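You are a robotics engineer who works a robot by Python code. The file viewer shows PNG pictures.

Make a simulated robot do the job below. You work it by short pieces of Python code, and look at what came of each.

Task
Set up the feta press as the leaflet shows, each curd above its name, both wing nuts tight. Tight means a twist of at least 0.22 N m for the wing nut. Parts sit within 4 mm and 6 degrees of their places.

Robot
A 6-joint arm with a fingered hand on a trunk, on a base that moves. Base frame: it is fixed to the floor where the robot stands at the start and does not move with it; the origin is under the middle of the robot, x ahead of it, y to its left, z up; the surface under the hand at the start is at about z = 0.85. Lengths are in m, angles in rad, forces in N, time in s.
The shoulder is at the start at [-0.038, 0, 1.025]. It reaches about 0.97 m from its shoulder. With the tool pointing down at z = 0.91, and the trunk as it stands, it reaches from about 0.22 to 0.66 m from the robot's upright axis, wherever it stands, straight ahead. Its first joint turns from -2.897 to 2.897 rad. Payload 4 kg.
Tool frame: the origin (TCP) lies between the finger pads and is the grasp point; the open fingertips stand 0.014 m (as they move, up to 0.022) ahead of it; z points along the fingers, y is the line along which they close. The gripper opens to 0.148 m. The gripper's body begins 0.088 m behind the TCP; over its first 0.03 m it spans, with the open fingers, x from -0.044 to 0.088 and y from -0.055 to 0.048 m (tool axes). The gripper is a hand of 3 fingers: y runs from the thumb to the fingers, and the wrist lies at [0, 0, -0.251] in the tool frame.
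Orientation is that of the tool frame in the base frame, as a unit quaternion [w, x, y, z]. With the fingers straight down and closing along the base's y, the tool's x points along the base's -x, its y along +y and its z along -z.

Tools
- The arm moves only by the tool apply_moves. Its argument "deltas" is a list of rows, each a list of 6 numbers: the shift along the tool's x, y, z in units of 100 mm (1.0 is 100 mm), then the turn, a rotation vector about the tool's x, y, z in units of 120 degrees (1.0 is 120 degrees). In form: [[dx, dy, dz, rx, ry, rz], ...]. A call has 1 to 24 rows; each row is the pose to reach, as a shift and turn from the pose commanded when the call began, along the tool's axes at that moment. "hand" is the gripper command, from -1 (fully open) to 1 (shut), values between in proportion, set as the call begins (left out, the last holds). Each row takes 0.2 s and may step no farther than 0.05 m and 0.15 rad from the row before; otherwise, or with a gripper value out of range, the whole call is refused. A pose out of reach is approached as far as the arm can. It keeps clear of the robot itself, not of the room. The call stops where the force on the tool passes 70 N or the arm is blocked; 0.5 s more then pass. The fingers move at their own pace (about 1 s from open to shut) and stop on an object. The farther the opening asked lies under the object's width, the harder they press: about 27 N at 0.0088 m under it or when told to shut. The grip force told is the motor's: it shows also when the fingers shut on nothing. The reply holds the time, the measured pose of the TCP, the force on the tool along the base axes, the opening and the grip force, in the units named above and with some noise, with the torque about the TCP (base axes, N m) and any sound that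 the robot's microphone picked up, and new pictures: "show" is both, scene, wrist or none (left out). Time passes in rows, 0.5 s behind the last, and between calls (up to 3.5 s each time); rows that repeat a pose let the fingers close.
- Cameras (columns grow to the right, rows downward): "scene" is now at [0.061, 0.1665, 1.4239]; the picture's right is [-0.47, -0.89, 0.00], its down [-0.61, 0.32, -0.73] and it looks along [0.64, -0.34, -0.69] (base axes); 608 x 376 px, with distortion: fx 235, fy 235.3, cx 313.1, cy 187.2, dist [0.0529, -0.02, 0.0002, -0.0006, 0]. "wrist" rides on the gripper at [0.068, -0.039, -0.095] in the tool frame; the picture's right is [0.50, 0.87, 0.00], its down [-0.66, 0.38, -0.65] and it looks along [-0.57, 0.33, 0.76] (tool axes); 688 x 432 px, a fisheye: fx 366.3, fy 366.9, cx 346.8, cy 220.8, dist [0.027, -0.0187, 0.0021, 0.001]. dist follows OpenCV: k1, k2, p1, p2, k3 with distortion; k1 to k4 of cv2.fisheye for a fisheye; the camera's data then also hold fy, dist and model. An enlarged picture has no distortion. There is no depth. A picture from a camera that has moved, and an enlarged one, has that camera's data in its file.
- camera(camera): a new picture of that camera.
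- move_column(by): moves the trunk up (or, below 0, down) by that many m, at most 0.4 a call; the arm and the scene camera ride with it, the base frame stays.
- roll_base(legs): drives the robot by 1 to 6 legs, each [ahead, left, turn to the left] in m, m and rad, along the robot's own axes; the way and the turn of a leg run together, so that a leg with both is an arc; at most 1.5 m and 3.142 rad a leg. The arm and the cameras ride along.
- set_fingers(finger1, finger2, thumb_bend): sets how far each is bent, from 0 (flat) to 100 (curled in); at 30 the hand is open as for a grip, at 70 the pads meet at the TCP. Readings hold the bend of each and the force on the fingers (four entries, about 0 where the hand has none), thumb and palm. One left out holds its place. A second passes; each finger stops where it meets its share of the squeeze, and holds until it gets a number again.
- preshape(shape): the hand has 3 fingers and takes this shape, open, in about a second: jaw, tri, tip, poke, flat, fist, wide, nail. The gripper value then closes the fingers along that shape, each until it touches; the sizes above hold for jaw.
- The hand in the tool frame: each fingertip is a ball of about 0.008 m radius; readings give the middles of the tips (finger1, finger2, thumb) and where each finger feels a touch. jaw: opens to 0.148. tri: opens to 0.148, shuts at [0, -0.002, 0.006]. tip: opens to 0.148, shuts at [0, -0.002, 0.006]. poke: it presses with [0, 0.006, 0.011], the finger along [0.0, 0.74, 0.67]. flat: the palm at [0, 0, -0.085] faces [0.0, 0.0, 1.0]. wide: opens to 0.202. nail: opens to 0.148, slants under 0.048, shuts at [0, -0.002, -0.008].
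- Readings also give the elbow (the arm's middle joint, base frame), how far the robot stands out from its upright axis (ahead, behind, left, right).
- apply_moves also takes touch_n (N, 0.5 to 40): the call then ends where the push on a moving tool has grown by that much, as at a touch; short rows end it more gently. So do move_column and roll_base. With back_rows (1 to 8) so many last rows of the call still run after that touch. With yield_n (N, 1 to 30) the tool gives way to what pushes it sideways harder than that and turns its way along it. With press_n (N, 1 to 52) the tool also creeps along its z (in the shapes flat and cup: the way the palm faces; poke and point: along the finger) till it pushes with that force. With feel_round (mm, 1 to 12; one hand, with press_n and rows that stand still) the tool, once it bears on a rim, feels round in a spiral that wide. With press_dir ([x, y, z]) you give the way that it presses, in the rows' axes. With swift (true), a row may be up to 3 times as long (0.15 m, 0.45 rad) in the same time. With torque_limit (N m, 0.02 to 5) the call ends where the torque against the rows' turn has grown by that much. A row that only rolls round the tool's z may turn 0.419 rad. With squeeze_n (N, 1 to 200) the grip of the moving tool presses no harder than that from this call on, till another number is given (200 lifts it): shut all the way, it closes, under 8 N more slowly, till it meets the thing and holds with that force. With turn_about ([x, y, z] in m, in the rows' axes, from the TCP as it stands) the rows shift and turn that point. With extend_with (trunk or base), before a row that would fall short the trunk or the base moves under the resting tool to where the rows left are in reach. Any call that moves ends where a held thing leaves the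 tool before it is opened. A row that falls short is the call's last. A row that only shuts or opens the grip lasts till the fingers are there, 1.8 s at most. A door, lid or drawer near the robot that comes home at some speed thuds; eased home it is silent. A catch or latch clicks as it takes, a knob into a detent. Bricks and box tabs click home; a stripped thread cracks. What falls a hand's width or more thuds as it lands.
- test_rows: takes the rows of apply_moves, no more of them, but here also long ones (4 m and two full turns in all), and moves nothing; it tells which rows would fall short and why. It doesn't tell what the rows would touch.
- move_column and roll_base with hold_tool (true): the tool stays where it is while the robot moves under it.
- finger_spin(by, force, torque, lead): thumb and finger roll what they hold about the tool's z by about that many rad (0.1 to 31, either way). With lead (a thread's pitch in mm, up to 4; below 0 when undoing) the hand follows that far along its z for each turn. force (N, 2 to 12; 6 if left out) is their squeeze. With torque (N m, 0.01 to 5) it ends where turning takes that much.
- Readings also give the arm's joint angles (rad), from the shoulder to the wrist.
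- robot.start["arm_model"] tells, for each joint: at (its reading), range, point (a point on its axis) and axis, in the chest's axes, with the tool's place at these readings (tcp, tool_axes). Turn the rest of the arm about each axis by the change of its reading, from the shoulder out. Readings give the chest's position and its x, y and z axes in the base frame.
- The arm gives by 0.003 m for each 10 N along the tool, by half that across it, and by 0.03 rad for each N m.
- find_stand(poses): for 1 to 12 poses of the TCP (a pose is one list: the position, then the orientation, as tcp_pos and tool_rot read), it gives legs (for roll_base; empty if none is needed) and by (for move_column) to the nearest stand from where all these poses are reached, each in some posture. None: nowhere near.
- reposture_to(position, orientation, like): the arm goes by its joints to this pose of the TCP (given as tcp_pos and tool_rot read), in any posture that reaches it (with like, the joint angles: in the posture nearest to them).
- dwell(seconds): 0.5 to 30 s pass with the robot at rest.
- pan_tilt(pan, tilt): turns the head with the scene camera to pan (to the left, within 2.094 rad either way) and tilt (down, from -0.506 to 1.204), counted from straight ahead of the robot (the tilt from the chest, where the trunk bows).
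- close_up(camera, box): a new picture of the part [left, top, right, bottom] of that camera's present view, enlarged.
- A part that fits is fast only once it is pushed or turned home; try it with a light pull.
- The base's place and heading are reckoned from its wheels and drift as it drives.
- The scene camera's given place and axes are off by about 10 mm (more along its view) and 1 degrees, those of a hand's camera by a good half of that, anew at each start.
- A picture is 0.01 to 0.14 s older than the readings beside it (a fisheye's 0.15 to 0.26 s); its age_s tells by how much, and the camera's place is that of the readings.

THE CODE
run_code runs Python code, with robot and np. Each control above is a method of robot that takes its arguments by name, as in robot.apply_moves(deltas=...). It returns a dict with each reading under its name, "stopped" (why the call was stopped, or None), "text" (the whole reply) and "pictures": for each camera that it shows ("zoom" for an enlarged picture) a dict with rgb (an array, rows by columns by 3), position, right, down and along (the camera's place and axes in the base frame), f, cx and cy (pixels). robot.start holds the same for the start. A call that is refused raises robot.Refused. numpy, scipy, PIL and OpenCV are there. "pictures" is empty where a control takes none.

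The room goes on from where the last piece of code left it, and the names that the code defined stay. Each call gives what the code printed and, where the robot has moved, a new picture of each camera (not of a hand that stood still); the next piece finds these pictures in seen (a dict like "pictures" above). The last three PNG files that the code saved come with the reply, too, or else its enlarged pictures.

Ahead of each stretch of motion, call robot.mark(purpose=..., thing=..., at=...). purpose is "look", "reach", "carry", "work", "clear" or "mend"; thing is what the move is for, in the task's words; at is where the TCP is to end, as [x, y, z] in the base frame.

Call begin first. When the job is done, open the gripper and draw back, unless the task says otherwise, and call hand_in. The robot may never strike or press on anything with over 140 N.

Request:
begin()

```text
The code runs in /workdir/runs/start0.
t: 0.0
tcp_pos: [0.4022, -0.1954, 1.1115]
tool_rot: [0.001, 0.001, 1.0, 0.0]
wrist_force: [0.8, 0.4, 0.6]
moment: [-0.02, -0.01, -0.04]
width: 0.1478
finger_force: 0.0
shape: jaw
bend: [30.0, 30.0, 30.0]
finger forces: [0.0, 0.0, 0.0, 0.0, 0.1, 0.0]
fingertips: [[0.0713, 0.041, 0.0065], [-0.071, 0.0411, 0.0061], [-0.0003, -0.0811, 0.0067]]
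joint angles: [0.487, 0.096, 0.0, 1.456, 0.089, 1.424, -2.063]
elbow: [0.0965, -0.0334, 1.3769]
trunk travel left (down, up): [-0.175, 0.142]
robot x, y, heading: [0.0019, 0.0008, 0.002]
stands out: [0.485, 0.313, 0.361, 0.287]
chest position: [-0.0676, -0.0002, 1.0295]
chest axes: [[0.9823, 0.0, -0.1875], [0.0, 1.0, 0.0], [0.1875, 0.0, 0.9823]]
head pan, tilt: [-0.485, 0.759]
at 0 s; pictures: scene, wrist
```

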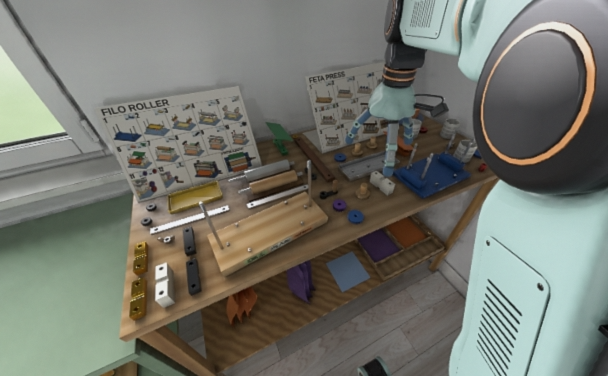

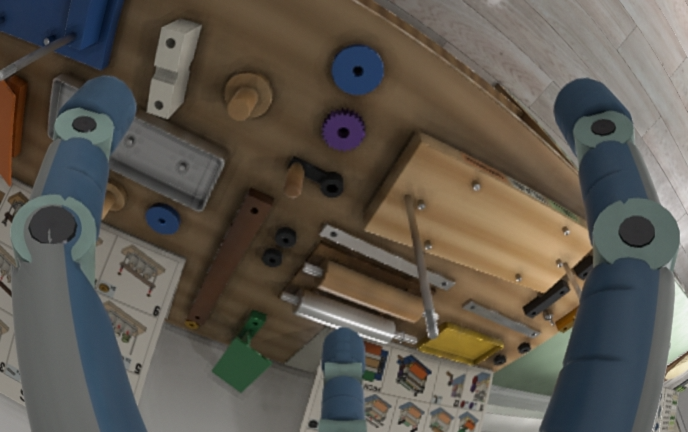

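```python
print(robot.start.keys())
for k,v in robot.start.items():
    if k not in('pictures',): print(k, v)
from PIL import Image
def save(p,name):
    Image.fromarray(p['rgb']).save(name)
r=robot.close_up(camera='scene',box=[295,55,425,160]); save(r['pictures']['zoom'],'a.png')
print({k:(v if k!='rgb' else v.shape) for k,v in r['pictures']['zoom'].items()})
r=robot.close_up(camera='scene',box=[370,100,510,210]); save(r['pictures']['zoom'],'b.png')
r=robot.close_up(camera='scene',box=[290,120,420,230]); save(r['pictures']['zoom'],'c.png')
```

```text
dict_keys(['stopped', 'text', 't', 'tcp_pos', 'tool_rot', 'wrist_force', 'moment', 'width', 'finger_force', 'shape', 'bend', 'finger forces', 'fingertips', 'joint angles', 'elbow', 'trunk travel left (down, up)', 'robot x, y, heading', 'stands out', 'chest position', 'chest axes', 'head pan, tilt', 'pictures', 'arm_model'])
stopped None
text t: 0.0
tcp_pos: [0.4022, -0.1954, 1.1115]
tool_rot: [0.001, 0.001, 1.0, 0.0]
wrist_force: [0.8, 0.4, 0.6]
moment: [-0.02, -0.01, -0.04]
width: 0.1478
finger_force: 0.0
shape: jaw
bend: [30.0, 30.0, 30.0]
finger forces: [0.0, 0.0, 0.0, 0.0, 0.1, 0.0]
fingertips: [[0.0713, 0.041, 0.0065], [-0.071, 0.0411, 0.0061], [-0.0003, -0.0811, 0.0067]]
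joint angles: [0.487, 0.096, 0.0, 1.456, 0.089, 1.424, -2.063]
elbow: [0.0965, -0.0334, 1.3769]
trunk travel left (down, up): [-0.175, 0.142]
robot x, y, heading: [0.0019, 0.0008, 0.002]
stands out: [0.485, 0.313, 0.361, 0.287]
chest position: [-0.0676, -0.0002, 1.0295]
chest axes: [[0.9823, 0.0, -0.1875], [0.0, 1.0, 0.0], [0.1875, 0.0, 0.9823]]
head pan, tilt: [-0.485, 0.759]
t 0.0
tcp_pos [0.4022, -0.1954, 1.1115]
tool_rot [0.001, 0.001, 1.0, 0.0]
wrist_force [0.8, 0.4, 0.6]
moment [-0.02, -0.01, -0.04]
width 0.1478
finger_force 0.0
shape jaw
bend [30.0, 30.0, 30.0]
finger forces [0.0, 0.0, 0.0, 0.0, 0.1, 0.0]
fingertips [[0.0713, 0.041, 0.0065], [-0.071, 0.0411, 0.0061], [-0.0003, -0.0811, 0.0067]]
joint angles [0.487, 0.096, 0.0, 1.456, 0.089, 1.424, -2.063]
elbow [0.0965, -0.0334, 1.3769]
trunk travel left (down, up) [-0.175, 0.142]
robot x, y, heading [0.0019, 0.0008, 0.002]
stands out [0.485, 0.313, 0.361, 0.287]
chest position [-0.0676, -0.0002, 1.0295]
chest axes [[0.9823, 0.0, -0.1875], [0.0, 1.0, 0.0], [0.1875, 0.0, 0.9823]]
head pan, tilt [-0.485, 0.759]
arm_model {'at': [0.4873, 0.09564, 0.0, 1.45543, 0.08884, 1.42384, -2.06385], 'range': [[-2.86234, 2.86234], [-1.46608, 2.05949], [0.0, 0.0], [0.03491, 2.56563], [-2.86234, 2.86234], [-2.00713, 2.00713], [-3.00197, 3.00197]], 'point': [[0.03, 0.0, -0.1675], [0.03, 0.0, 0.0], [0.0395, -0.005, 0.1118], [0.095, -0.0345, 0.3691], [0.1921, -0.0859, 0.4093], [0.3997, -0.1959, 0.4139], [0.4128, -0.1959, 0.3451]], 'axis': [[0.0, 0.0, -1.0], [0.4683, 0.8836, 0.0], [0.0, 0.0, 0.0], [0.4683, 0.8836, 0.0], [0.8834, -0.4682, 0.0197], [0.4649, 0.8809, 0.0887], [0.1876, 0.0, -0.9823]], 'slides': [False, False, False, False, False, False, False], 'tcp': [0.4467, -0.1959, 0.1676], 'tool_axes': [[-0.9823, 0.0, -0.1876], [0.0,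 1.0, 0.0], [0.1876, 0.0, -0.9823]]}
{'position': array([0.061 , 0.1665, 1.4239]), 'right': array([-0.4657, -0.885 ,  0.    ]), 'down': array([-0.6086,  0.3203, -0.7259]), 'along': array([ 0.6424, -0.338 , -0.6878]), 'f': 859.5, 'cx': 134.4, 'cy': 475.9, 'age_s': 0.036, 'rgb': (378, 608, 3)}
at 0 s; pictures: a.png, b.png, c.png
```

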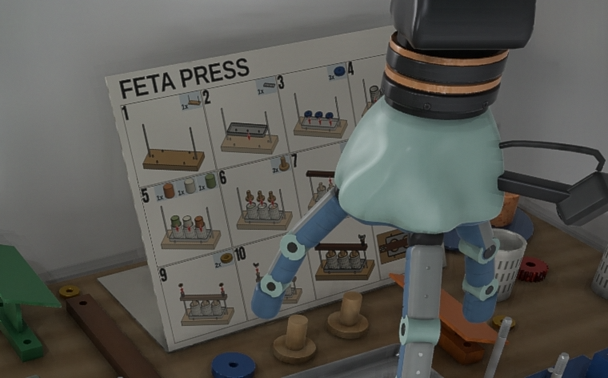

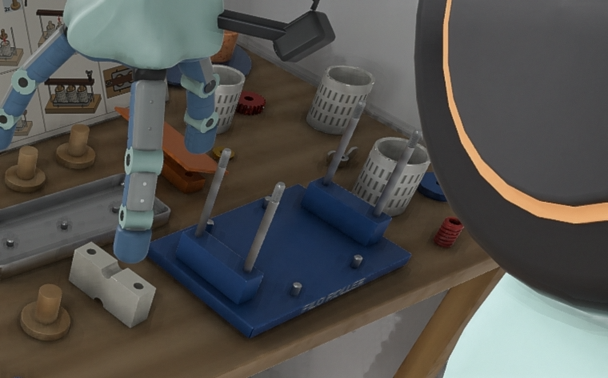

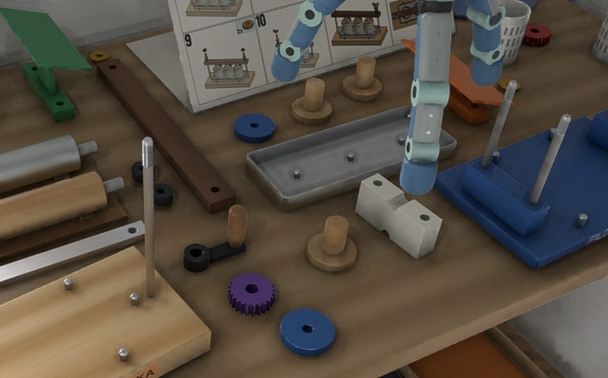

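```python
r=robot.close_up(camera='scene',box=[185,145,345,285]); save(r['pictures']['zoom'],'a.png')
r=robot.close_up(camera='scene',box=[110,170,250,330]); save(r['pictures']['zoom'],'b.png')
r=robot.close_up(camera='scene',box=[95,80,275,210]); save(r['pictures']['zoom'],'c.png')
```

```text
at 0 s; pictures: a.png, b.png, c.png
```

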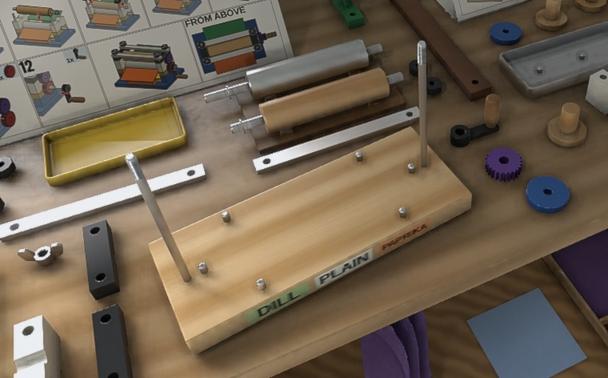

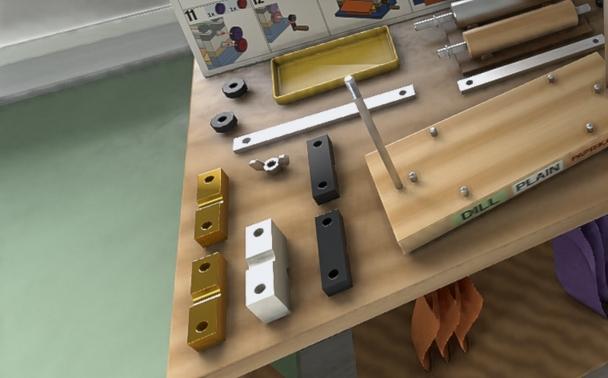

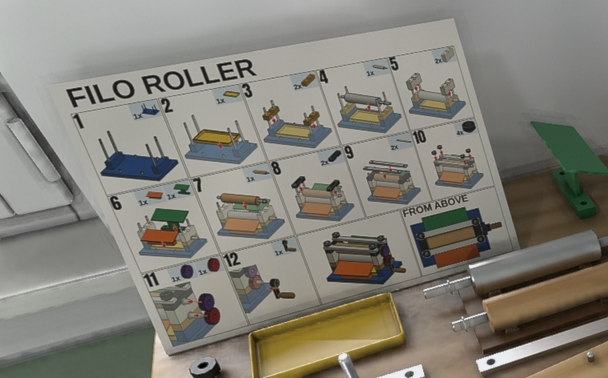

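```python
r=robot.close_up(camera='scene',box=[303,60,373,110]); save(r['pictures']['zoom'],'a.png')
r=robot.close_up(camera='scene',box=[310,100,385,155]); save(r['pictures']['zoom'],'b.png')
r=robot.close_up(camera='wrist',box=[0,170,200,432]); save(r['pictures']['zoom'],'c.png')
```

```text
at 0 s; pictures: a.png, b.png, c.png
```

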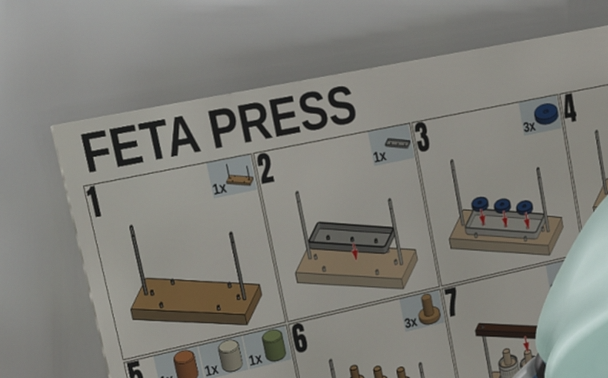

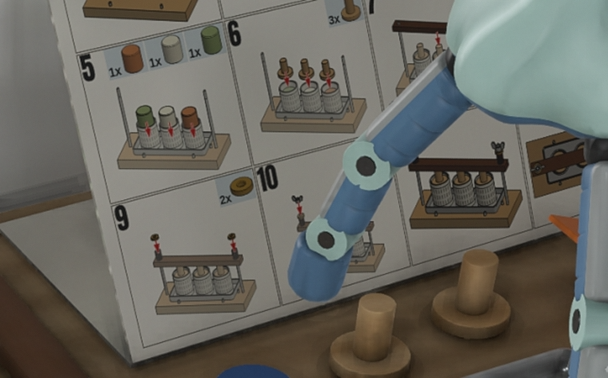

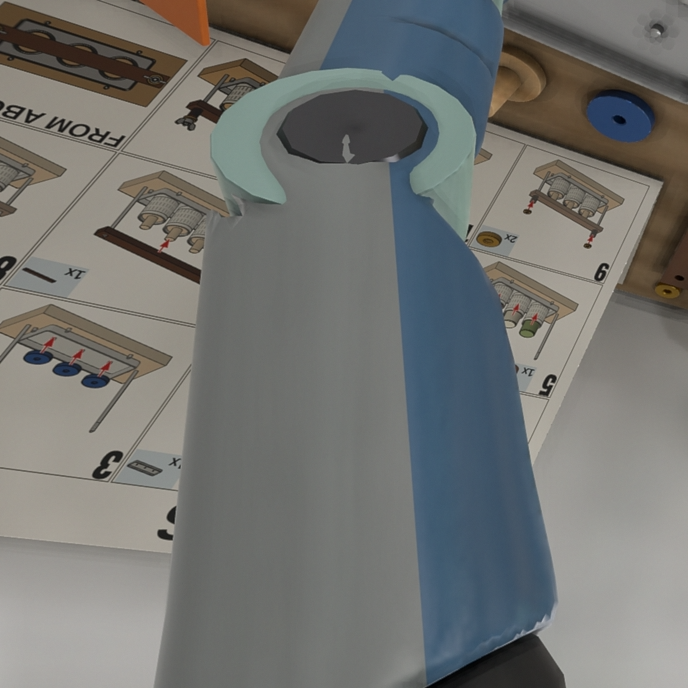

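```python
import cv2
from scipy.spatial.transform import Rotation as Rot
from PIL import ImageDraw
P0=robot.start['pictures']
for c in P0: print(c,{k:(v if k!='rgb' else v.shape) for k,v in P0[c].items()})
def camR(p): return np.array([p['right'],p['down'],p['along']]).T
def KK(p): return np.array([[p['f'],0,p['cx']],[0,p.get('fy',p['f']),p['cy']],[0,0,1.]])
def ray(p,uv):
    uv=np.array(uv,float).reshape(-1,1,2); K=KK(p)
    d=p.get('dist')
    if d is None: n=(uv.reshape(-1,2)-K[:2,2])/np.array([K[0,0],K[1,1]])
    elif 'fish' in str(p.get('model')): n=cv2.fisheye.undistortPoints(uv,K,np.array(d,float)).reshape(-1,2)
    else: n=cv2.undistortPoints(uv,K,np.array(d,float)).reshape(-1,2)
    v=np.c_[n,np.ones(len(n))]@camR(p).T
    return v/np.linalg.norm(v,axis=1,keepdims=True)
def hit(p,uv,z=0.85):
    v=ray(p,uv); o=np.array(p['position']); t=(z-o[2])/v[:,2]
    r=o+v*t[:,None]
    return r[0] if len(r)==1 else r
def proj(p,X):
    X=np.array(X,float).reshape(-1,3); c=(X-np.array(p['position']))@camR(p); K=KK(p); d=p.get('dist')
    if d is None: uv=c[:,:2]/c[:,2:]*np.array([K[0,0],K[1,1]])+K[:2,2]
    elif 'fish' in str(p.get('model')):
        rr=np.hypot(c[:,0],c[:,1]); th=np.arctan2(rr,c[:,2]); td=th*(1+d[0]*th**2+d[1]*th**4+d[2]*th**6+d[3]*th**8)
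        uv=c[:,:2]/np.maximum(rr,1e-9)[:,None]*td[:,None]*np.array([K[0,0],K[1,1]])+K[:2,2]
    else:
        x=c[:,0]/c[:,2]; y=c[:,1]/c[:,2]; r2=x*x+y*y; k=1+d[0]*r2+d[1]*r2**2+d[4]*r2**3
        xd=x*k+2*d[2]*x*y+d[3]*(r2+2*x*x); yd=y*k+d[2]*(r2+2*y*y)+2*d[3]*x*y
        uv=np.c_[xd,yd]*np.array([K[0,0],K[1,1]])+K[:2,2]
        uv[r2>3.0]=-1e4
    uv[c[:,2]<=0.0]=-1e4
    return uv
def ortho(p,x0,x1,y0,y1,z=0.85,res=0.001,grid=0.05,name=None):
    xs=np.arange(x1,x0,-res); ys=np.arange(y1,y0,-res)
    Y,X=np.meshgrid(ys,xs)
    uv=proj(p,np.c_[X.ravel(),Y.ravel(),np.full(X.size,z)]).reshape(*X.shape,2).astype(np.float32)
    im=cv2.remap(p['rgb'],uv[...,0],uv[...,1],cv2.INTER_CUBIC)
    I=Image.fromarray(im); D=ImageDraw.Draw(I,'RGBA')
    if grid:
        for x in np.arange(np.ceil(x0/grid)*grid,x1,grid):
            r=(x1-x)/res; D.line([0,r,I.width,r],fill=(0,255,255,70)); D.text((2,r),f'{x:.3f}',fill=(255,255,0))
        for y in np.arange(np.ceil(y0/grid)*grid,y1,grid):
            c=(y1-y)/res; D.line([c,0,c,I.height],fill=(0,255,255,70)); D.text((c+1,2),f'{y:.3f}',fill=(255,255,0))
    if name: I.save(name)
    return I
ortho(P0['scene'],0.15,0.9,-0.9,0.5,res=0.001,grid=0.1,name='a.png')
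ortho(P0['wrist'],0.15,0.9,-0.9,0.5,res=0.001,grid=0.1,name='b.png')
```

```text
scene {'position': array([0.061 , 0.1665, 1.4239]), 'right': array([-0.4657, -0.885 ,  0.    ]), 'down': array([-0.6086,  0.3203, -0.7259]), 'along': array([ 0.6424, -0.338 , -0.6878]), 'f': 235.0, 'cx': 313.1, 'cy': 187.2, 'fy': 235.3, 'dist': array([ 0.0529, -0.02  ,  0.0002, -0.0006,  0.    ]), 'model': 'radial', 'age_s': 0.036, 'rgb': (376, 608, 3)}
wrist {'position': array([ 0.3348, -0.2339,  1.2066]), 'right': array([-4.987e-01,  8.667e-01,  6.000e-04]), 'down': array([0.6559, 0.377 , 0.654 ]), 'along': array([ 0.5666,  0.3265, -0.7565]), 'f': 366.3, 'cx': 346.8, 'cy': 220.8, 'fy': 366.9, 'dist': array([ 0.027 , -0.0187,  0.0021,  0.001 ]), 'model': 'fisheye', 'age_s': 0.226, 'rgb': (432, 688, 3)}
at 0 s; pictures: a.png, b.png
```

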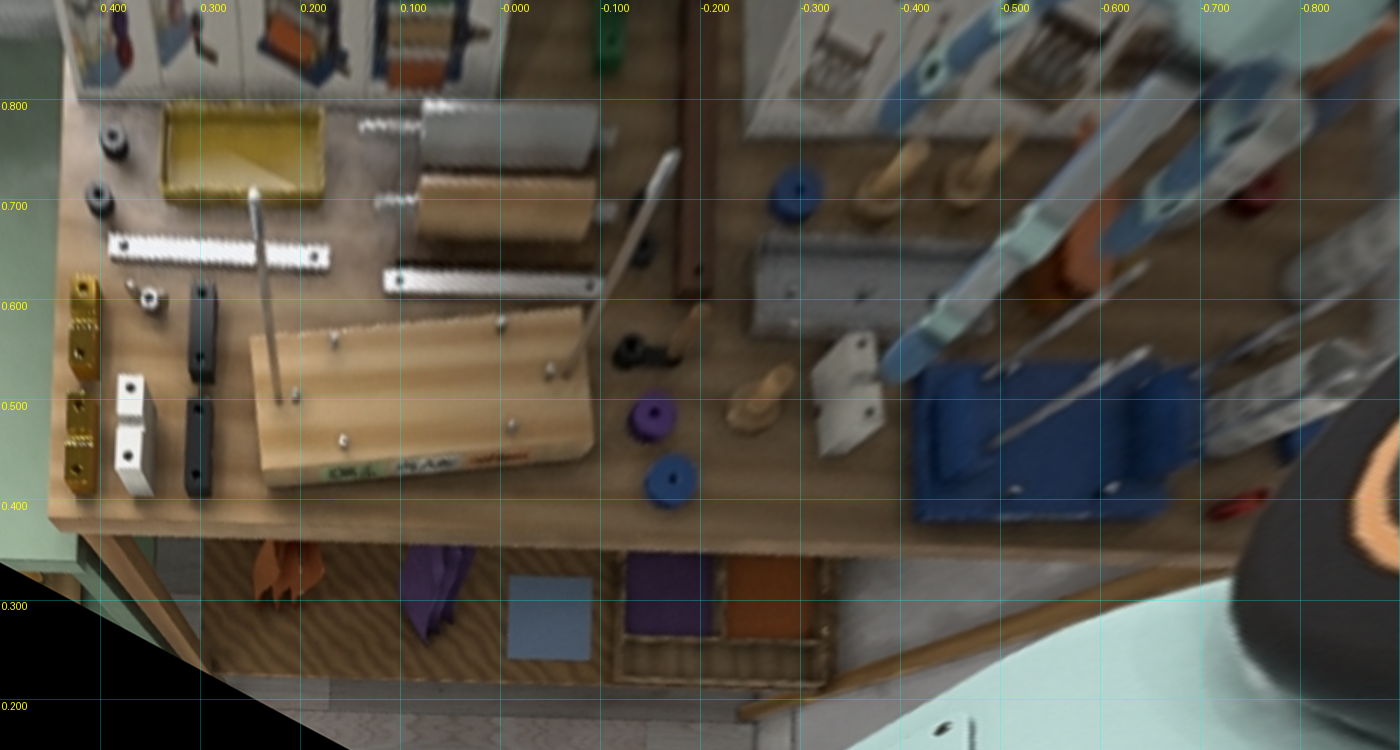

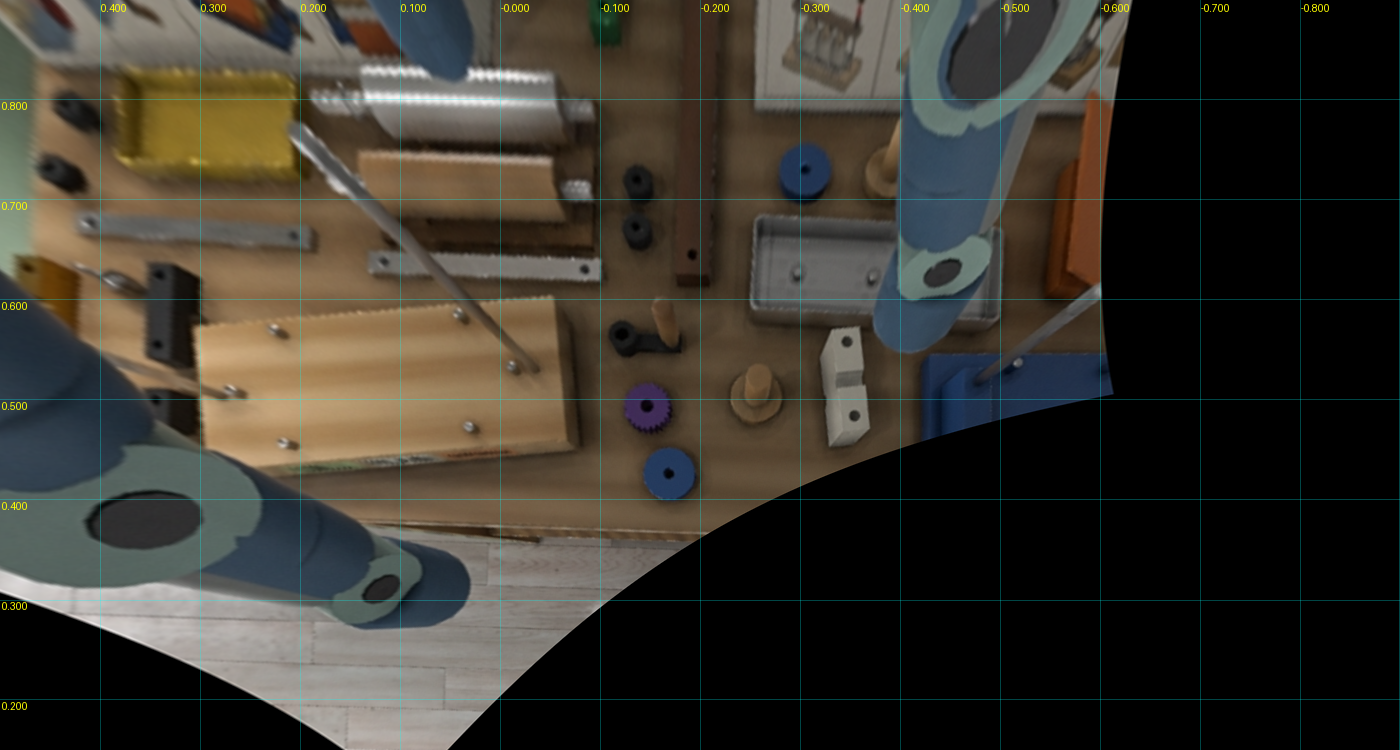

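```python
r=robot.close_up(camera='scene',box=[405,85,495,175]); save(r['pictures']['zoom'],'a.png')
r=robot.close_up(camera='scene',box=[255,105,335,185]); save(r['pictures']['zoom'],'b.png')
r=robot.close_up(camera='scene',box=[190,200,460,376]); save(r['pictures']['zoom'],'c.png')
```

```text
at 0 s; pictures: a.png, b.png, c.png
```

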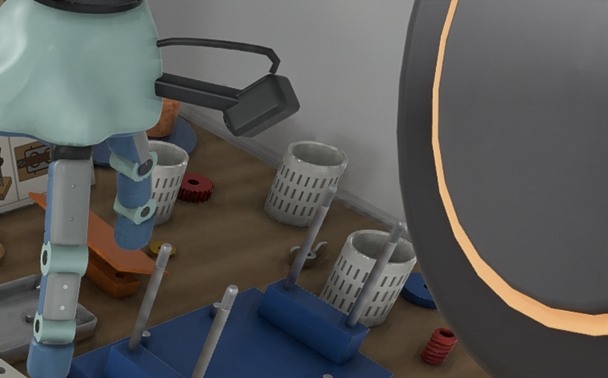

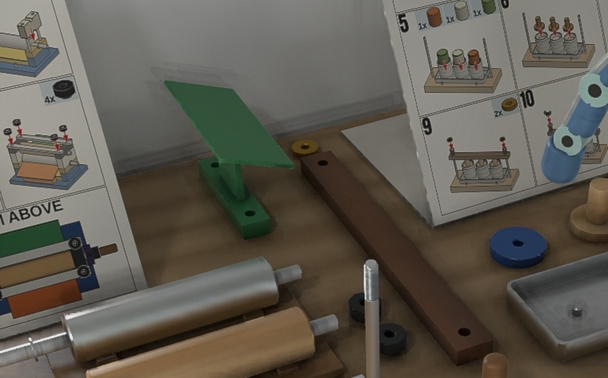

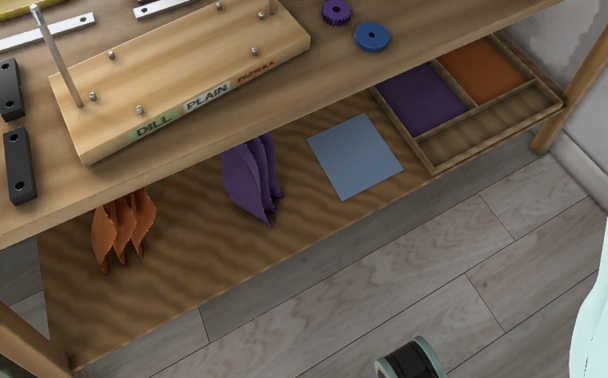

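```python
def Rdown(yaw):
    # yaw=0: closing along base y (tool y=+y, x=-x)
    return Rot.from_euler('z',yaw).as_matrix()@np.diag([-1.,1,-1])
def quat(R):
    q=Rot.from_matrix(R).as_quat(); return [float(q[3]),float(q[0]),float(q[1]),float(q[2])]
def Rq(q): return Rot.from_quat([q[1],q[2],q[3],q[0]]).as_matrix()
for p in [(0.63,-0.38,0.87),(0.72,-0.3,0.86),(0.8,0,0.86),(0.97,-0.19,0.86),(0.5,0.1,1.1),(0.85,-0.75,0.9),(0.45,-0.8,0.86)]:
    r=robot.find_stand(poses=[list(p)+quat(Rdown(0))])
    print(p,r['text'] if r else r)
for n,uv in dict(w1=(295,137),mould=(451,135),mould2=(462,159),nut=(451,147),wall=(465,140)).items(): print(n,hit(P0['scene'],uv))
```

```text
(0.63, -0.38, 0.87) legs: [[0.15, -0.15, 0.0]]
by: 0.0
(0.72, -0.3, 0.86) legs: [[0.225, -0.15, 0.0]]
by: 0.0
(0.8, 0, 0.86) legs: [[0.225, 0.0, 0.0]]
by: 0.1
(0.97, -0.19, 0.86) legs: None
by: None
(0.5, 0.1, 1.1) legs: []
by: 0.1
(0.85, -0.75, 0.9) legs: [[0.225, -0.6, 0.0]]
by: 0.1
(0.45, -0.8, 0.86) legs: [[0.225, -0.3, 0.0]]
by: 0.0
w1 [ 0.93008953 -0.19742237  0.85      ]
mould [ 0.60996374 -0.829938    0.85      ]
mould2 [ 0.4650291  -0.71711232  0.85      ]
nut [ 0.54360471 -0.75000494  0.85      ]
wall [ 0.55260279 -0.84787788  0.85      ]
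at 0 s; pictures: scene, wrist
```

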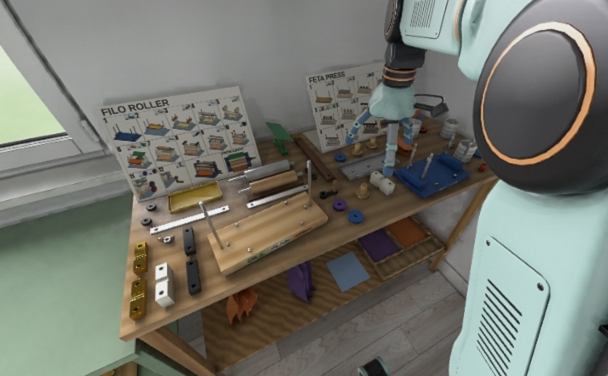

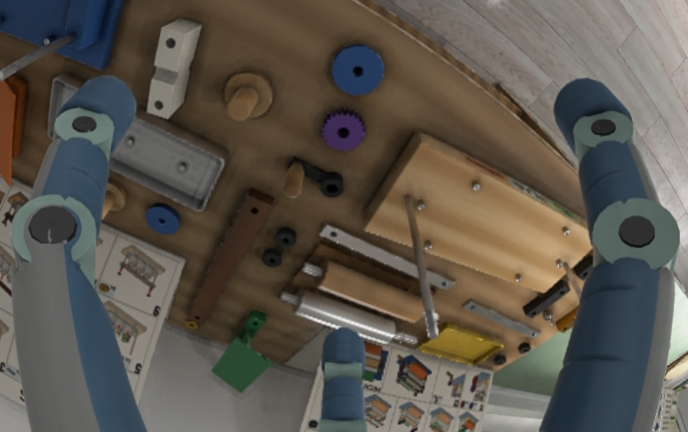

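```python
robot.mark(purpose='look',thing='room between the robot and the bench',at=[0.402,-0.195,1.11])
r=robot.pan_tilt(pan=-0.9,tilt=1.2)
print(r['text']); S1=r['pictures']['scene']
Image.fromarray(S1['rgb']).resize((1216,752),Image.BICUBIC).save('a.png')
print({k:(v if k!='rgb' else v.shape) for k,v in S1.items()})
```

```text
t: 1.3
tcp_pos: [0.4022, -0.1954, 1.1115]
tool_rot: [0.001, 0.001, 1.0, 0.0]
wrist_force: [-0.8, 0.2, 1.2]
moment: [0.02, 0.01, 0.01]
width: 0.1478
finger_force: 0.0
shape: jaw
bend: [30.0, 30.0, 30.0]
finger forces: [0.0, 0.0, 0.1, 0.1, 0.1, 0.0]
fingertips: [[0.0713, 0.041, 0.0065], [-0.071, 0.0411, 0.0061], [-0.0003, -0.0811, 0.0067]]
joint angles: [0.487, 0.096, 0.0, 1.456, 0.089, 1.424, -2.063]
elbow: [0.0965, -0.0334, 1.3769]
trunk travel left (down, up): [-0.175, 0.142]
robot x, y, heading: [0.0019, 0.0008, 0.002]
stands out: [0.485, 0.313, 0.33, 0.287]
chest position: [-0.0676, -0.0002, 1.0295]
chest axes: [[0.9823, 0.0, -0.1875], [0.0, 1.0, 0.0], [0.1875, 0.0, 0.9823]]
head pan, tilt: [-0.901, 1.199]
{'position': array([0.0165, 0.1618, 1.3892]), 'right': array([-0.7837, -0.6211,  0.    ]), 'down': array([-0.5785,  0.73  , -0.3639]), 'along': array([ 0.226 , -0.2852, -0.9315]), 'f': 235.0, 'cx': 313.1, 'cy': 187.2, 'fy': 235.3, 'dist': array([ 0.0529, -0.02  ,  0.0002, -0.0006,  0.    ]), 'model': 'radial', 'age_s': 0.031, 'rgb': (376, 608, 3)}
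at 1 s; pictures: scene, wrist, a.png
```

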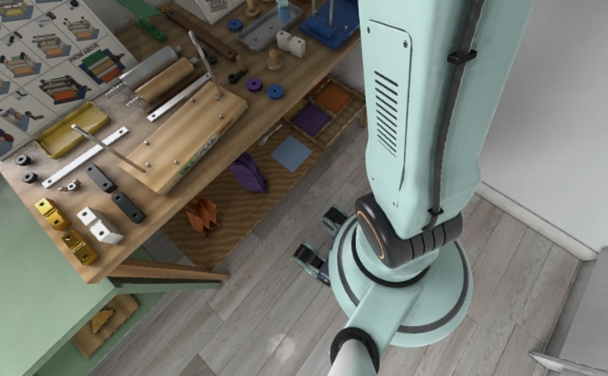

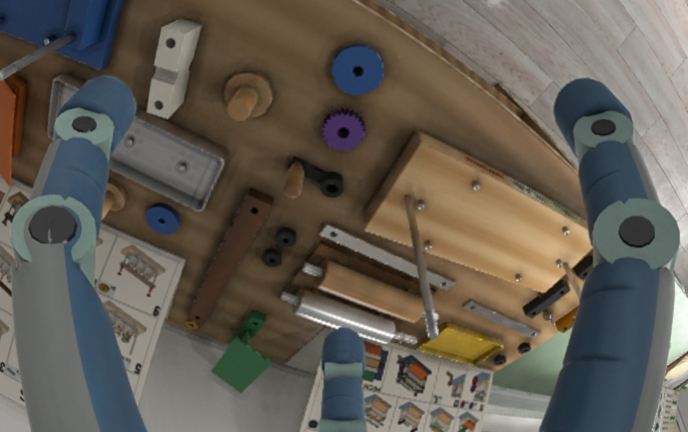

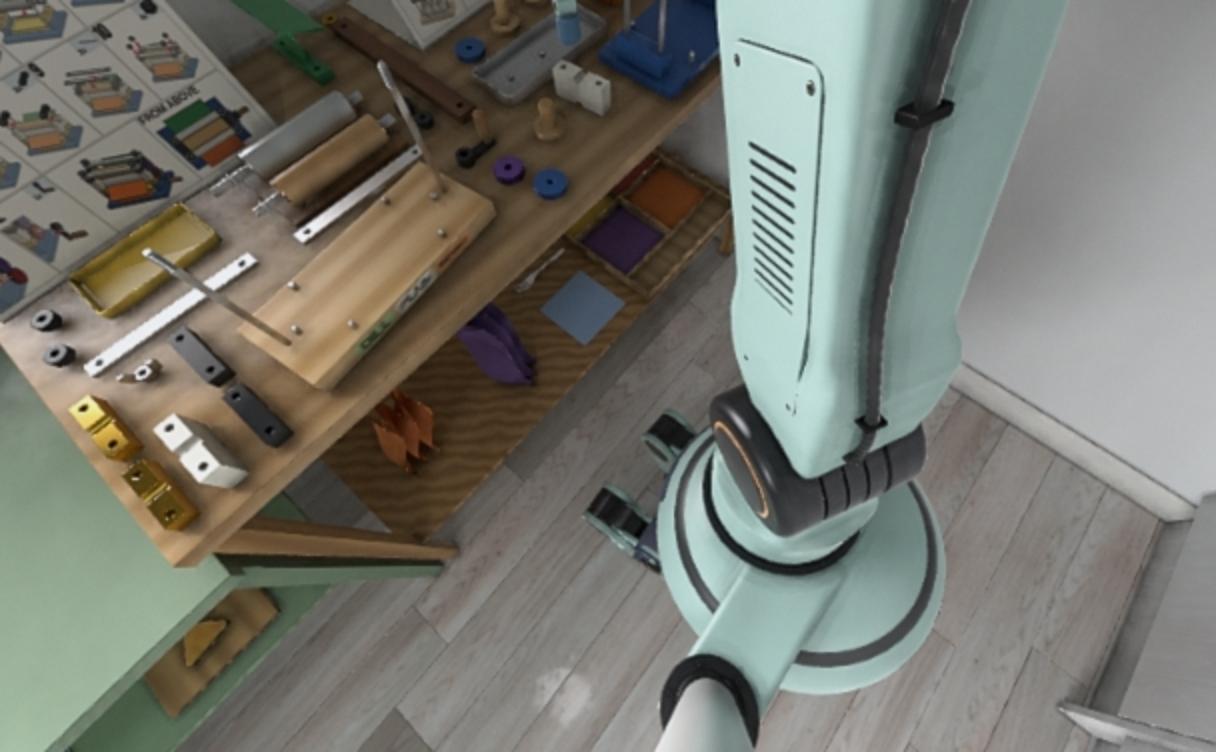

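```python
for n,uv,z in [('wheelL front',(292,256),0.1),('wheelR front',(321,217),0.1),('disc front',(335,248),0.8),('disc back',(465,315),0.8),('disc front',(335,248),0.7),('disc back',(465,315),0.7),('leg foot',(228,276),0),('leg foot R',(365,126),0),('wall',(480,190),0),('wall2',(584,259),0),('door',(530,353),0),('shelf',(210,270),0.3),('shelf',(210,270),0.2),('tablecorner',(89,280),0.85),('tedge',(355,32),0.85)]:
    print(n,z,hit(S1,uv,z).round(3))
AM=robot.start['arm_model']
def fk_chest(q):
    T=np.eye(4); pts=[]
    for i in range(7):
        pts.append((T@np.r_[AM['point'][i],1])[:3])
        a=np.array(AM['axis'][i])
        if np.linalg.norm(a)<0.5: continue
        a=a/np.linalg.norm(a); R=Rot.from_rotvec(a*(q[i]-AM['at'][i])).as_matrix(); p=np.array(AM['point'][i])
        M=np.eye(4); M[:3,:3]=R; M[:3,3]=p-R@p; T=T@M
    E=np.eye(4); E[:3,:3]=np.array(AM['tool_axes']).T; E[:3,3]=AM['tcp']
    return T@E,pts
for p in [(0.63,-0.38,0.87),(0.73,-0.47,0.87),(0.5,0.22,1.06),(0.5,0.22,0.9),(0.61,-0.83,0.9),(0.6,0.35,0.86)]:
    pass
r=robot.test_rows(deltas=[[ -0.5,3,0,0,0,0],[-0.5,5,0,0,0,0],[1,6,0,0,0,0],[2,7,0,0,0,0]])
print(r['text'])
```

```text
wheelL front 0.1 [0.175 0.14  0.1  ]
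wheelR front 0.1 [ 0.183 -0.12   0.1  ]
disc front 0.8 [0.019 0.073 0.8  ]
disc back 0.8 [-0.284  0.01   0.8  ]
disc front 0.7 [0.019 0.058 0.7  ]
disc back 0.7 [-0.336 -0.016  0.7  ]
leg foot 0 [0.395 0.433 0.   ]
leg foot R 0 [ 0.354 -0.851  0.   ]
wall 0 [-0.468 -0.891  0.   ]
wall2 0 [-1.079 -0.859 -0.   ]
door 0 [-1.006 -0.242  0.   ]
shelf 0.3 [0.391 0.405 0.3  ]
shelf 0.2 [0.426 0.427 0.2  ]
tablecorner 0.85 [0.383 0.447 0.85 ]
tedge 0.85 [ 0.375 -0.509  0.85 ]
every row is in reach
fingertips at the last pose, as now bent (base frame): [[0.131, 0.545, 1.105], [0.273, 0.545, 1.105], [0.202, 0.422, 1.105]]
at 1 s; pictures: scene, wrist
```

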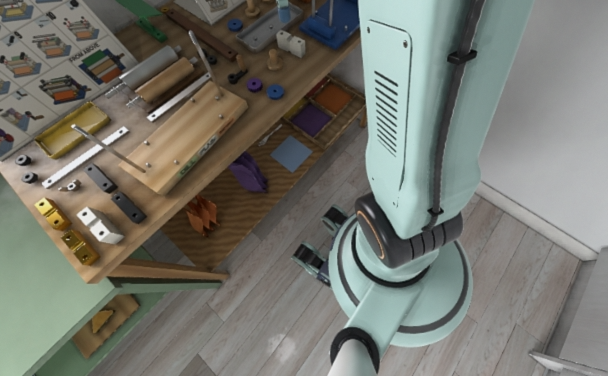

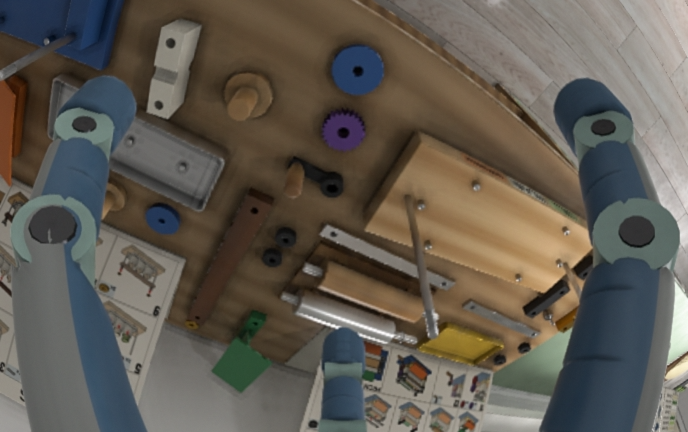

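```python
r=robot.close_up(camera='scene',box=[270,185,400,305]); save(r['pictures']['zoom'],'a.png')
r=robot.close_up(camera='scene',box=[80,60,270,210]); save(r['pictures']['zoom'],'b.png')
```

```text
at 1 s; pictures: a.png, b.png
```

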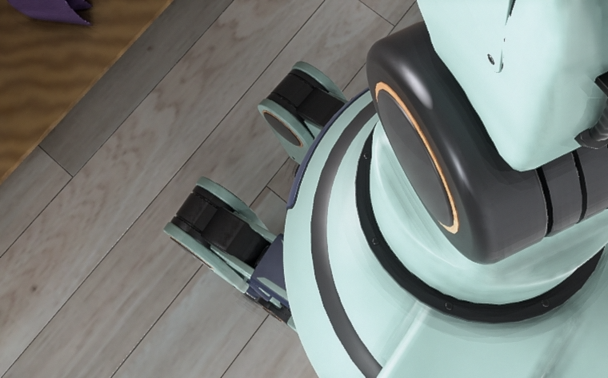

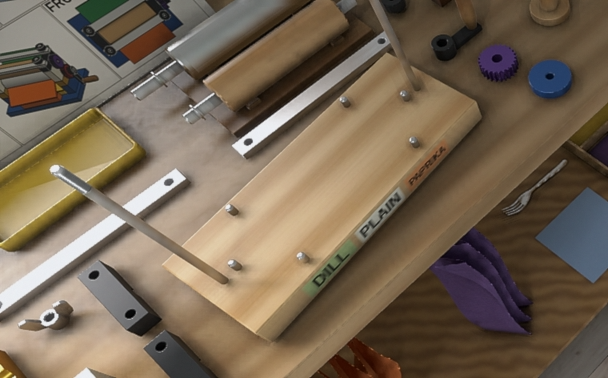

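```python
r=robot.close_up(camera='scene',box=[270,185,400,305]); Z=r['pictures']['zoom']
for z in (0.0,0.1,0.2,0.3,0.4,0.5,0.6):
    print(z,hit(Z,(205,215),z).round(3),hit(Z,(298,90),z).round(3), hit(Z,(180,205),z).round(3), hit(Z,(280,80),z).round(3))
```

```text
0.0 [0.146 0.084 0.   ] [ 0.153 -0.205  0.   ] [0.193 0.098 0.   ] [ 0.192 -0.2    0.   ]
0.1 [0.137 0.09  0.1  ] [ 0.143 -0.179  0.1  ] [0.18  0.103 0.1  ] [ 0.179 -0.174  0.1  ]
0.2 [0.128 0.095 0.2  ] [ 0.134 -0.152  0.2  ] [0.167 0.108 0.2  ] [ 0.167 -0.148  0.2  ]
0.3 [0.118 0.101 0.3  ] [ 0.124 -0.126  0.3  ] [0.155 0.112 0.3  ] [ 0.154 -0.122  0.3  ]
0.4 [0.109 0.106 0.4  ] [ 0.114 -0.099  0.4  ] [0.142 0.117 0.4  ] [ 0.141 -0.096  0.4  ]
0.5 [0.099 0.112 0.5  ] [ 0.104 -0.073  0.5  ] [0.129 0.121 0.5  ] [ 0.129 -0.069  0.5  ]
0.6 [0.09  0.118 0.6  ] [ 0.094 -0.047  0.6  ] [0.117 0.126 0.6  ] [ 0.116 -0.043  0.6  ]
at 1 s; pictures: 028_zoom.png
```

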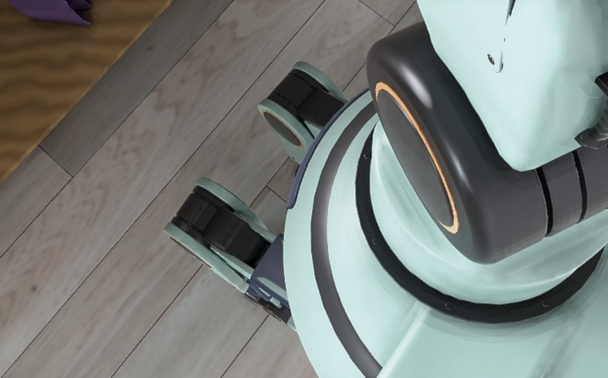

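```python
robot.mark(purpose='reach',thing='tray',at=[0.55,-0.5,1.11])
r=robot.roll_base(legs=[[0.15,-0.30,0]])
print(r['text'])
r=robot.pan_tilt(pan=-0.3,tilt=0.65)
print(r['text'])
S2=r['pictures']['scene']; W2=robot.camera(camera='wrist')['pictures']['wrist']
last=r
```

```text
t: 4.6
tcp_pos: [0.5549, -0.4999, 1.1118]
tool_rot: [0.001, -0.001, 1.0, 0.0]
wrist_force: [-1.3, -0.6, 0.4]
moment: [0.01, 0.02, -0.01]
width: 0.1478
finger_force: 0.2
shape: jaw
bend: [30.0, 30.0, 30.0]
finger forces: [0.1, 0.1, 0.1, 0.0, 0.1, 0.1]
fingertips: [[0.0713, 0.041, 0.0065], [-0.071, 0.0411, 0.0061], [-0.0003, -0.0811, 0.0067]]
joint angles: [0.487, 0.096, 0.0, 1.456, 0.089, 1.424, -2.065]
elbow: [0.2447, -0.339, 1.3738]
trunk travel left (down, up): [-0.175, 0.142]
robot x, y, heading: [0.1499, -0.3051, 0.006]
stands out: [0.485, 0.313, 0.331, 0.286]
chest position: [0.0839, -0.3052, 1.0318]
chest axes: [[0.9823, 0.0046, -0.1872], [-0.0048, 1.0, -0.0005], [0.1871, 0.0014, 0.9823]]
head pan, tilt: [-0.901, 1.199]
t: 6.0
tcp_pos: [0.5555, -0.4992, 1.1122]
tool_rot: [0.001, -0.001, 1.0, 0.0]
wrist_force: [0.8, 0.0, 0.0]
moment: [-0.02, 0.0, 0.01]
width: 0.1478
finger_force: 0.1
shape: jaw
bend: [30.0, 30.0, 30.0]
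finger forces: [0.1, 0.1, 0.1, 0.0, 0.1, 0.0]
fingertips: [[0.0713, 0.041, 0.0065], [-0.071, 0.0411, 0.0061], [-0.0003, -0.0811, 0.0067]]
joint angles: [0.487, 0.096, 0.0, 1.456, 0.089, 1.424, -2.063]
elbow: [0.2508, -0.34, 1.3761]
trunk travel left (down, up): [-0.175, 0.142]
robot x, y, heading: [0.1501, -0.3054, 0.006]
stands out: [0.485, 0.313, 0.356, 0.287]
chest position: [0.0848, -0.3059, 1.0301]
chest axes: [[0.9823, 0.0047, -0.1875], [-0.0048, 1.0, 0.0], [0.1875, 0.0009, 0.9823]]
head pan, tilt: [-0.3, 0.651]
at 6 s; pictures: scene, wrist
```

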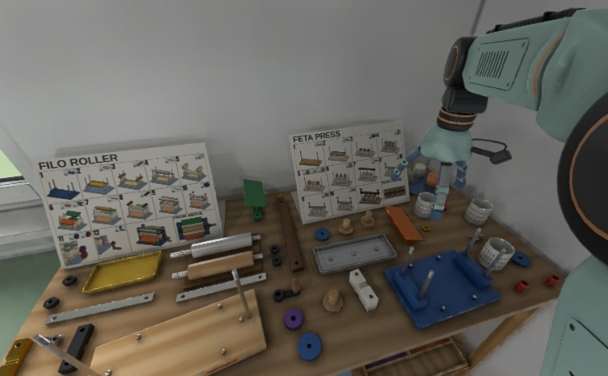

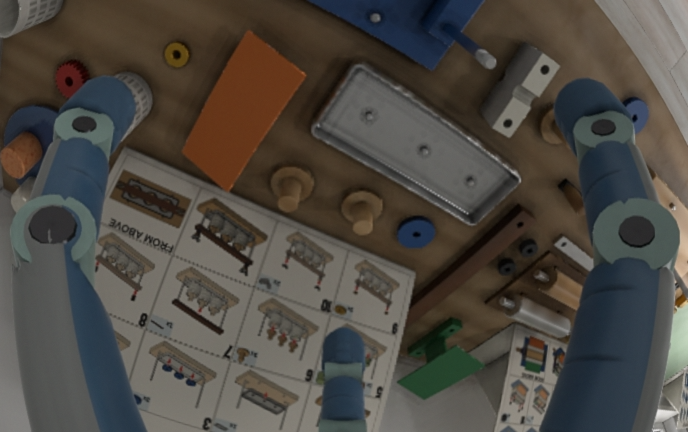

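```python
r=robot.close_up(camera='scene',box=[345,122,410,190]); save(r['pictures']['zoom'],'a.png')
r=robot.close_up(camera='scene',box=[300,180,365,225]); save(r['pictures']['zoom'],'b.png')
r=robot.close_up(camera='wrist',box=[85,150,285,345]); Image.fromarray(r['pictures']['zoom']['rgb'][::-1,::-1]).save('c.png')
```

```text
at 6 s; pictures: a.png, b.png, c.png
```

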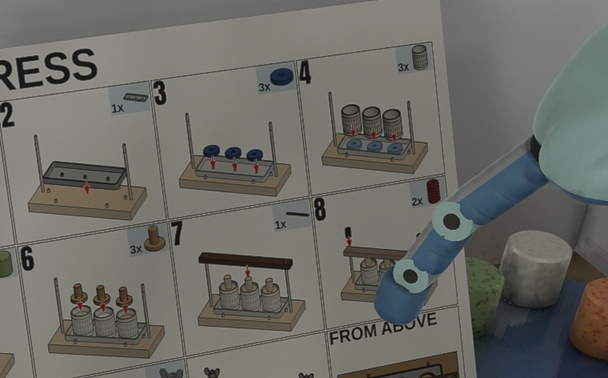

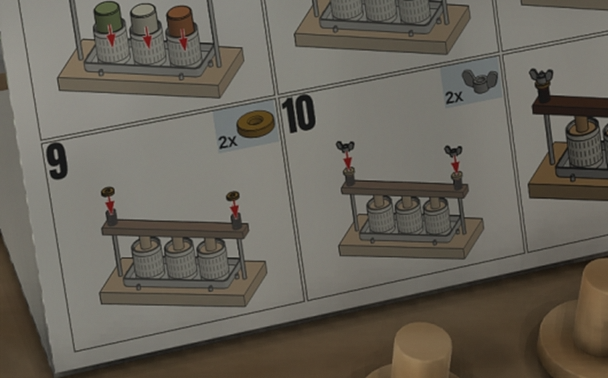

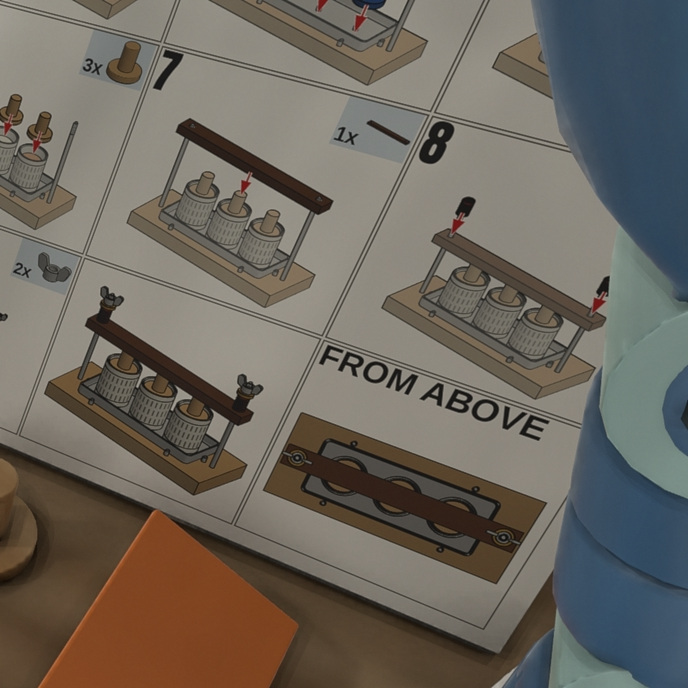

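```python
Z2={}
def zoom(cam,box,name=None,flip=False):
    p=robot.close_up(camera=cam,box=[int(b) for b in box])['pictures']['zoom']
    if name: save(p,name)
    return p
Z2['tray_w']=zoom('wrist',[300,50,530,235],'a.png')
Z2['tray_s']=zoom('scene',[305,220,405,285],'b.png')
Z2['right_s']=zoom('scene',[460,190,575,300],'c.png')
for k,p in Z2.items(): print(k,p['rgb'].shape,p['f'],p['cx'],p['cy'],p['along'])
```

```text
tray_w (688, 688, 3) 946.5 130.5 583.2 [ 0.5658  0.3307 -0.7553]
tray_s (378, 608, 3) 1377.6 60.2 -190.3 [ 0.7612 -0.2319 -0.6056]
right_s (378, 608, 3) 826.2 -394.3 -9.3 [ 0.7612 -0.2319 -0.6056]
at 6 s; pictures: a.png, b.png, c.png
```

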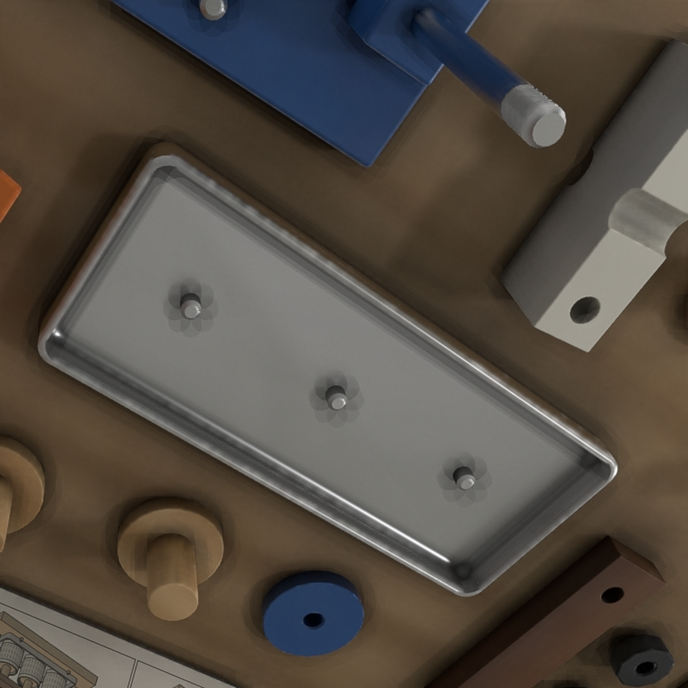

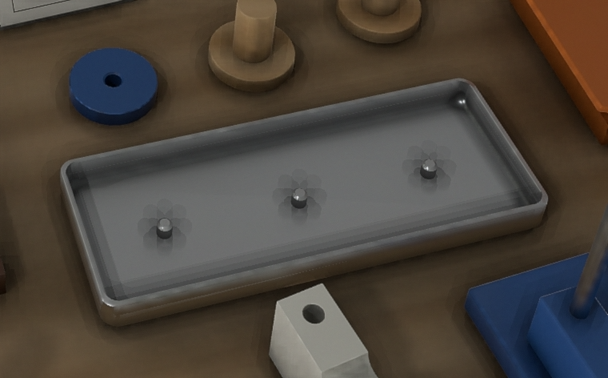

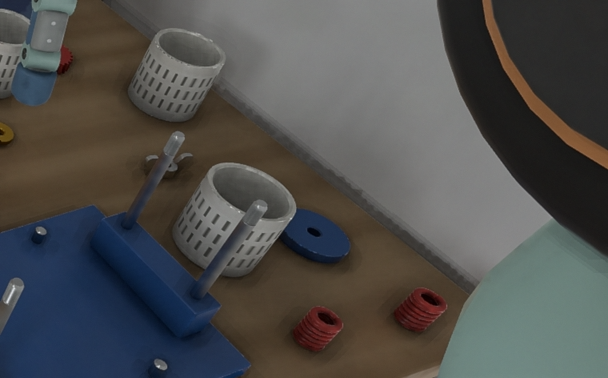

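```python
def state(r): 
    return dict(pos=np.array(r['tcp_pos'],float),R=Rq(r['tool_rot']),tips=np.array(r['fingertips']),q=np.array(r['joint angles']),base=np.array(r['robot x, y, heading']),cp=np.array(r['chest position']),cR=np.array(r['chest axes']).T)
r=robot.camera(camera='wrist'); print(r.keys()); print(r['text'])
st=state(last)
def circ(c,rad,n=(0,0,1),N=48):
    n=np.array(n,float); n/=np.linalg.norm(n); a=np.cross(n,[1,0,0] if abs(n[0])<0.9 else [0,1,0]); a/=np.linalg.norm(a); b=np.cross(n,a)
    t=np.linspace(0,2*np.pi,N+1); return np.array(c)+rad*(np.outer(np.cos(t),a)+np.outer(np.sin(t),b))
def overlay(p,curves,name,scale=1,col=(255,0,0),pts=None):
    I=Image.fromarray(p['rgb']); 
    if scale!=1: I=I.resize((int(I.width*scale),int(I.height*scale)),Image.BICUBIC)
    D=ImageDraw.Draw(I)
    for c in curves:
        uv=(proj(p,c)+0.5)*scale-0.5
        D.line([tuple(x) for x in uv],fill=col,width=1)
    for x in (pts if pts is not None else []):
        u,v=(proj(p,x)[0]+0.5)*scale-0.5; D.line([u-4,v,u+4,v],fill=(0,255,0)); D.line([u,v-4,u,v+4],fill=(0,255,0))
    if name: I.save(name)
    return I
cs=[]
for t in st['tips']:
    X=st['pos']+st['R']@t; cs.append(circ(X,0.008,X-W2['position']))
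overlay(W2,cs,'a.png',2)
print(st['R'].T@(W2['position']-st['pos']), st['R'].T@camR(W2))
```

```text
dict_keys(['stopped', 'text', 'taken', 'pictures'])
taken
[ 0.06768853 -0.03876451 -0.09463549] [[ 5.03673382e-01 -6.53572190e-01 -5.64948539e-01]
 [ 8.63909073e-01  3.80794928e-01  3.29569251e-01]
 [-4.09073382e-04 -6.53994928e-01  7.56430749e-01]]
at 6 s; pictures: a.png
```

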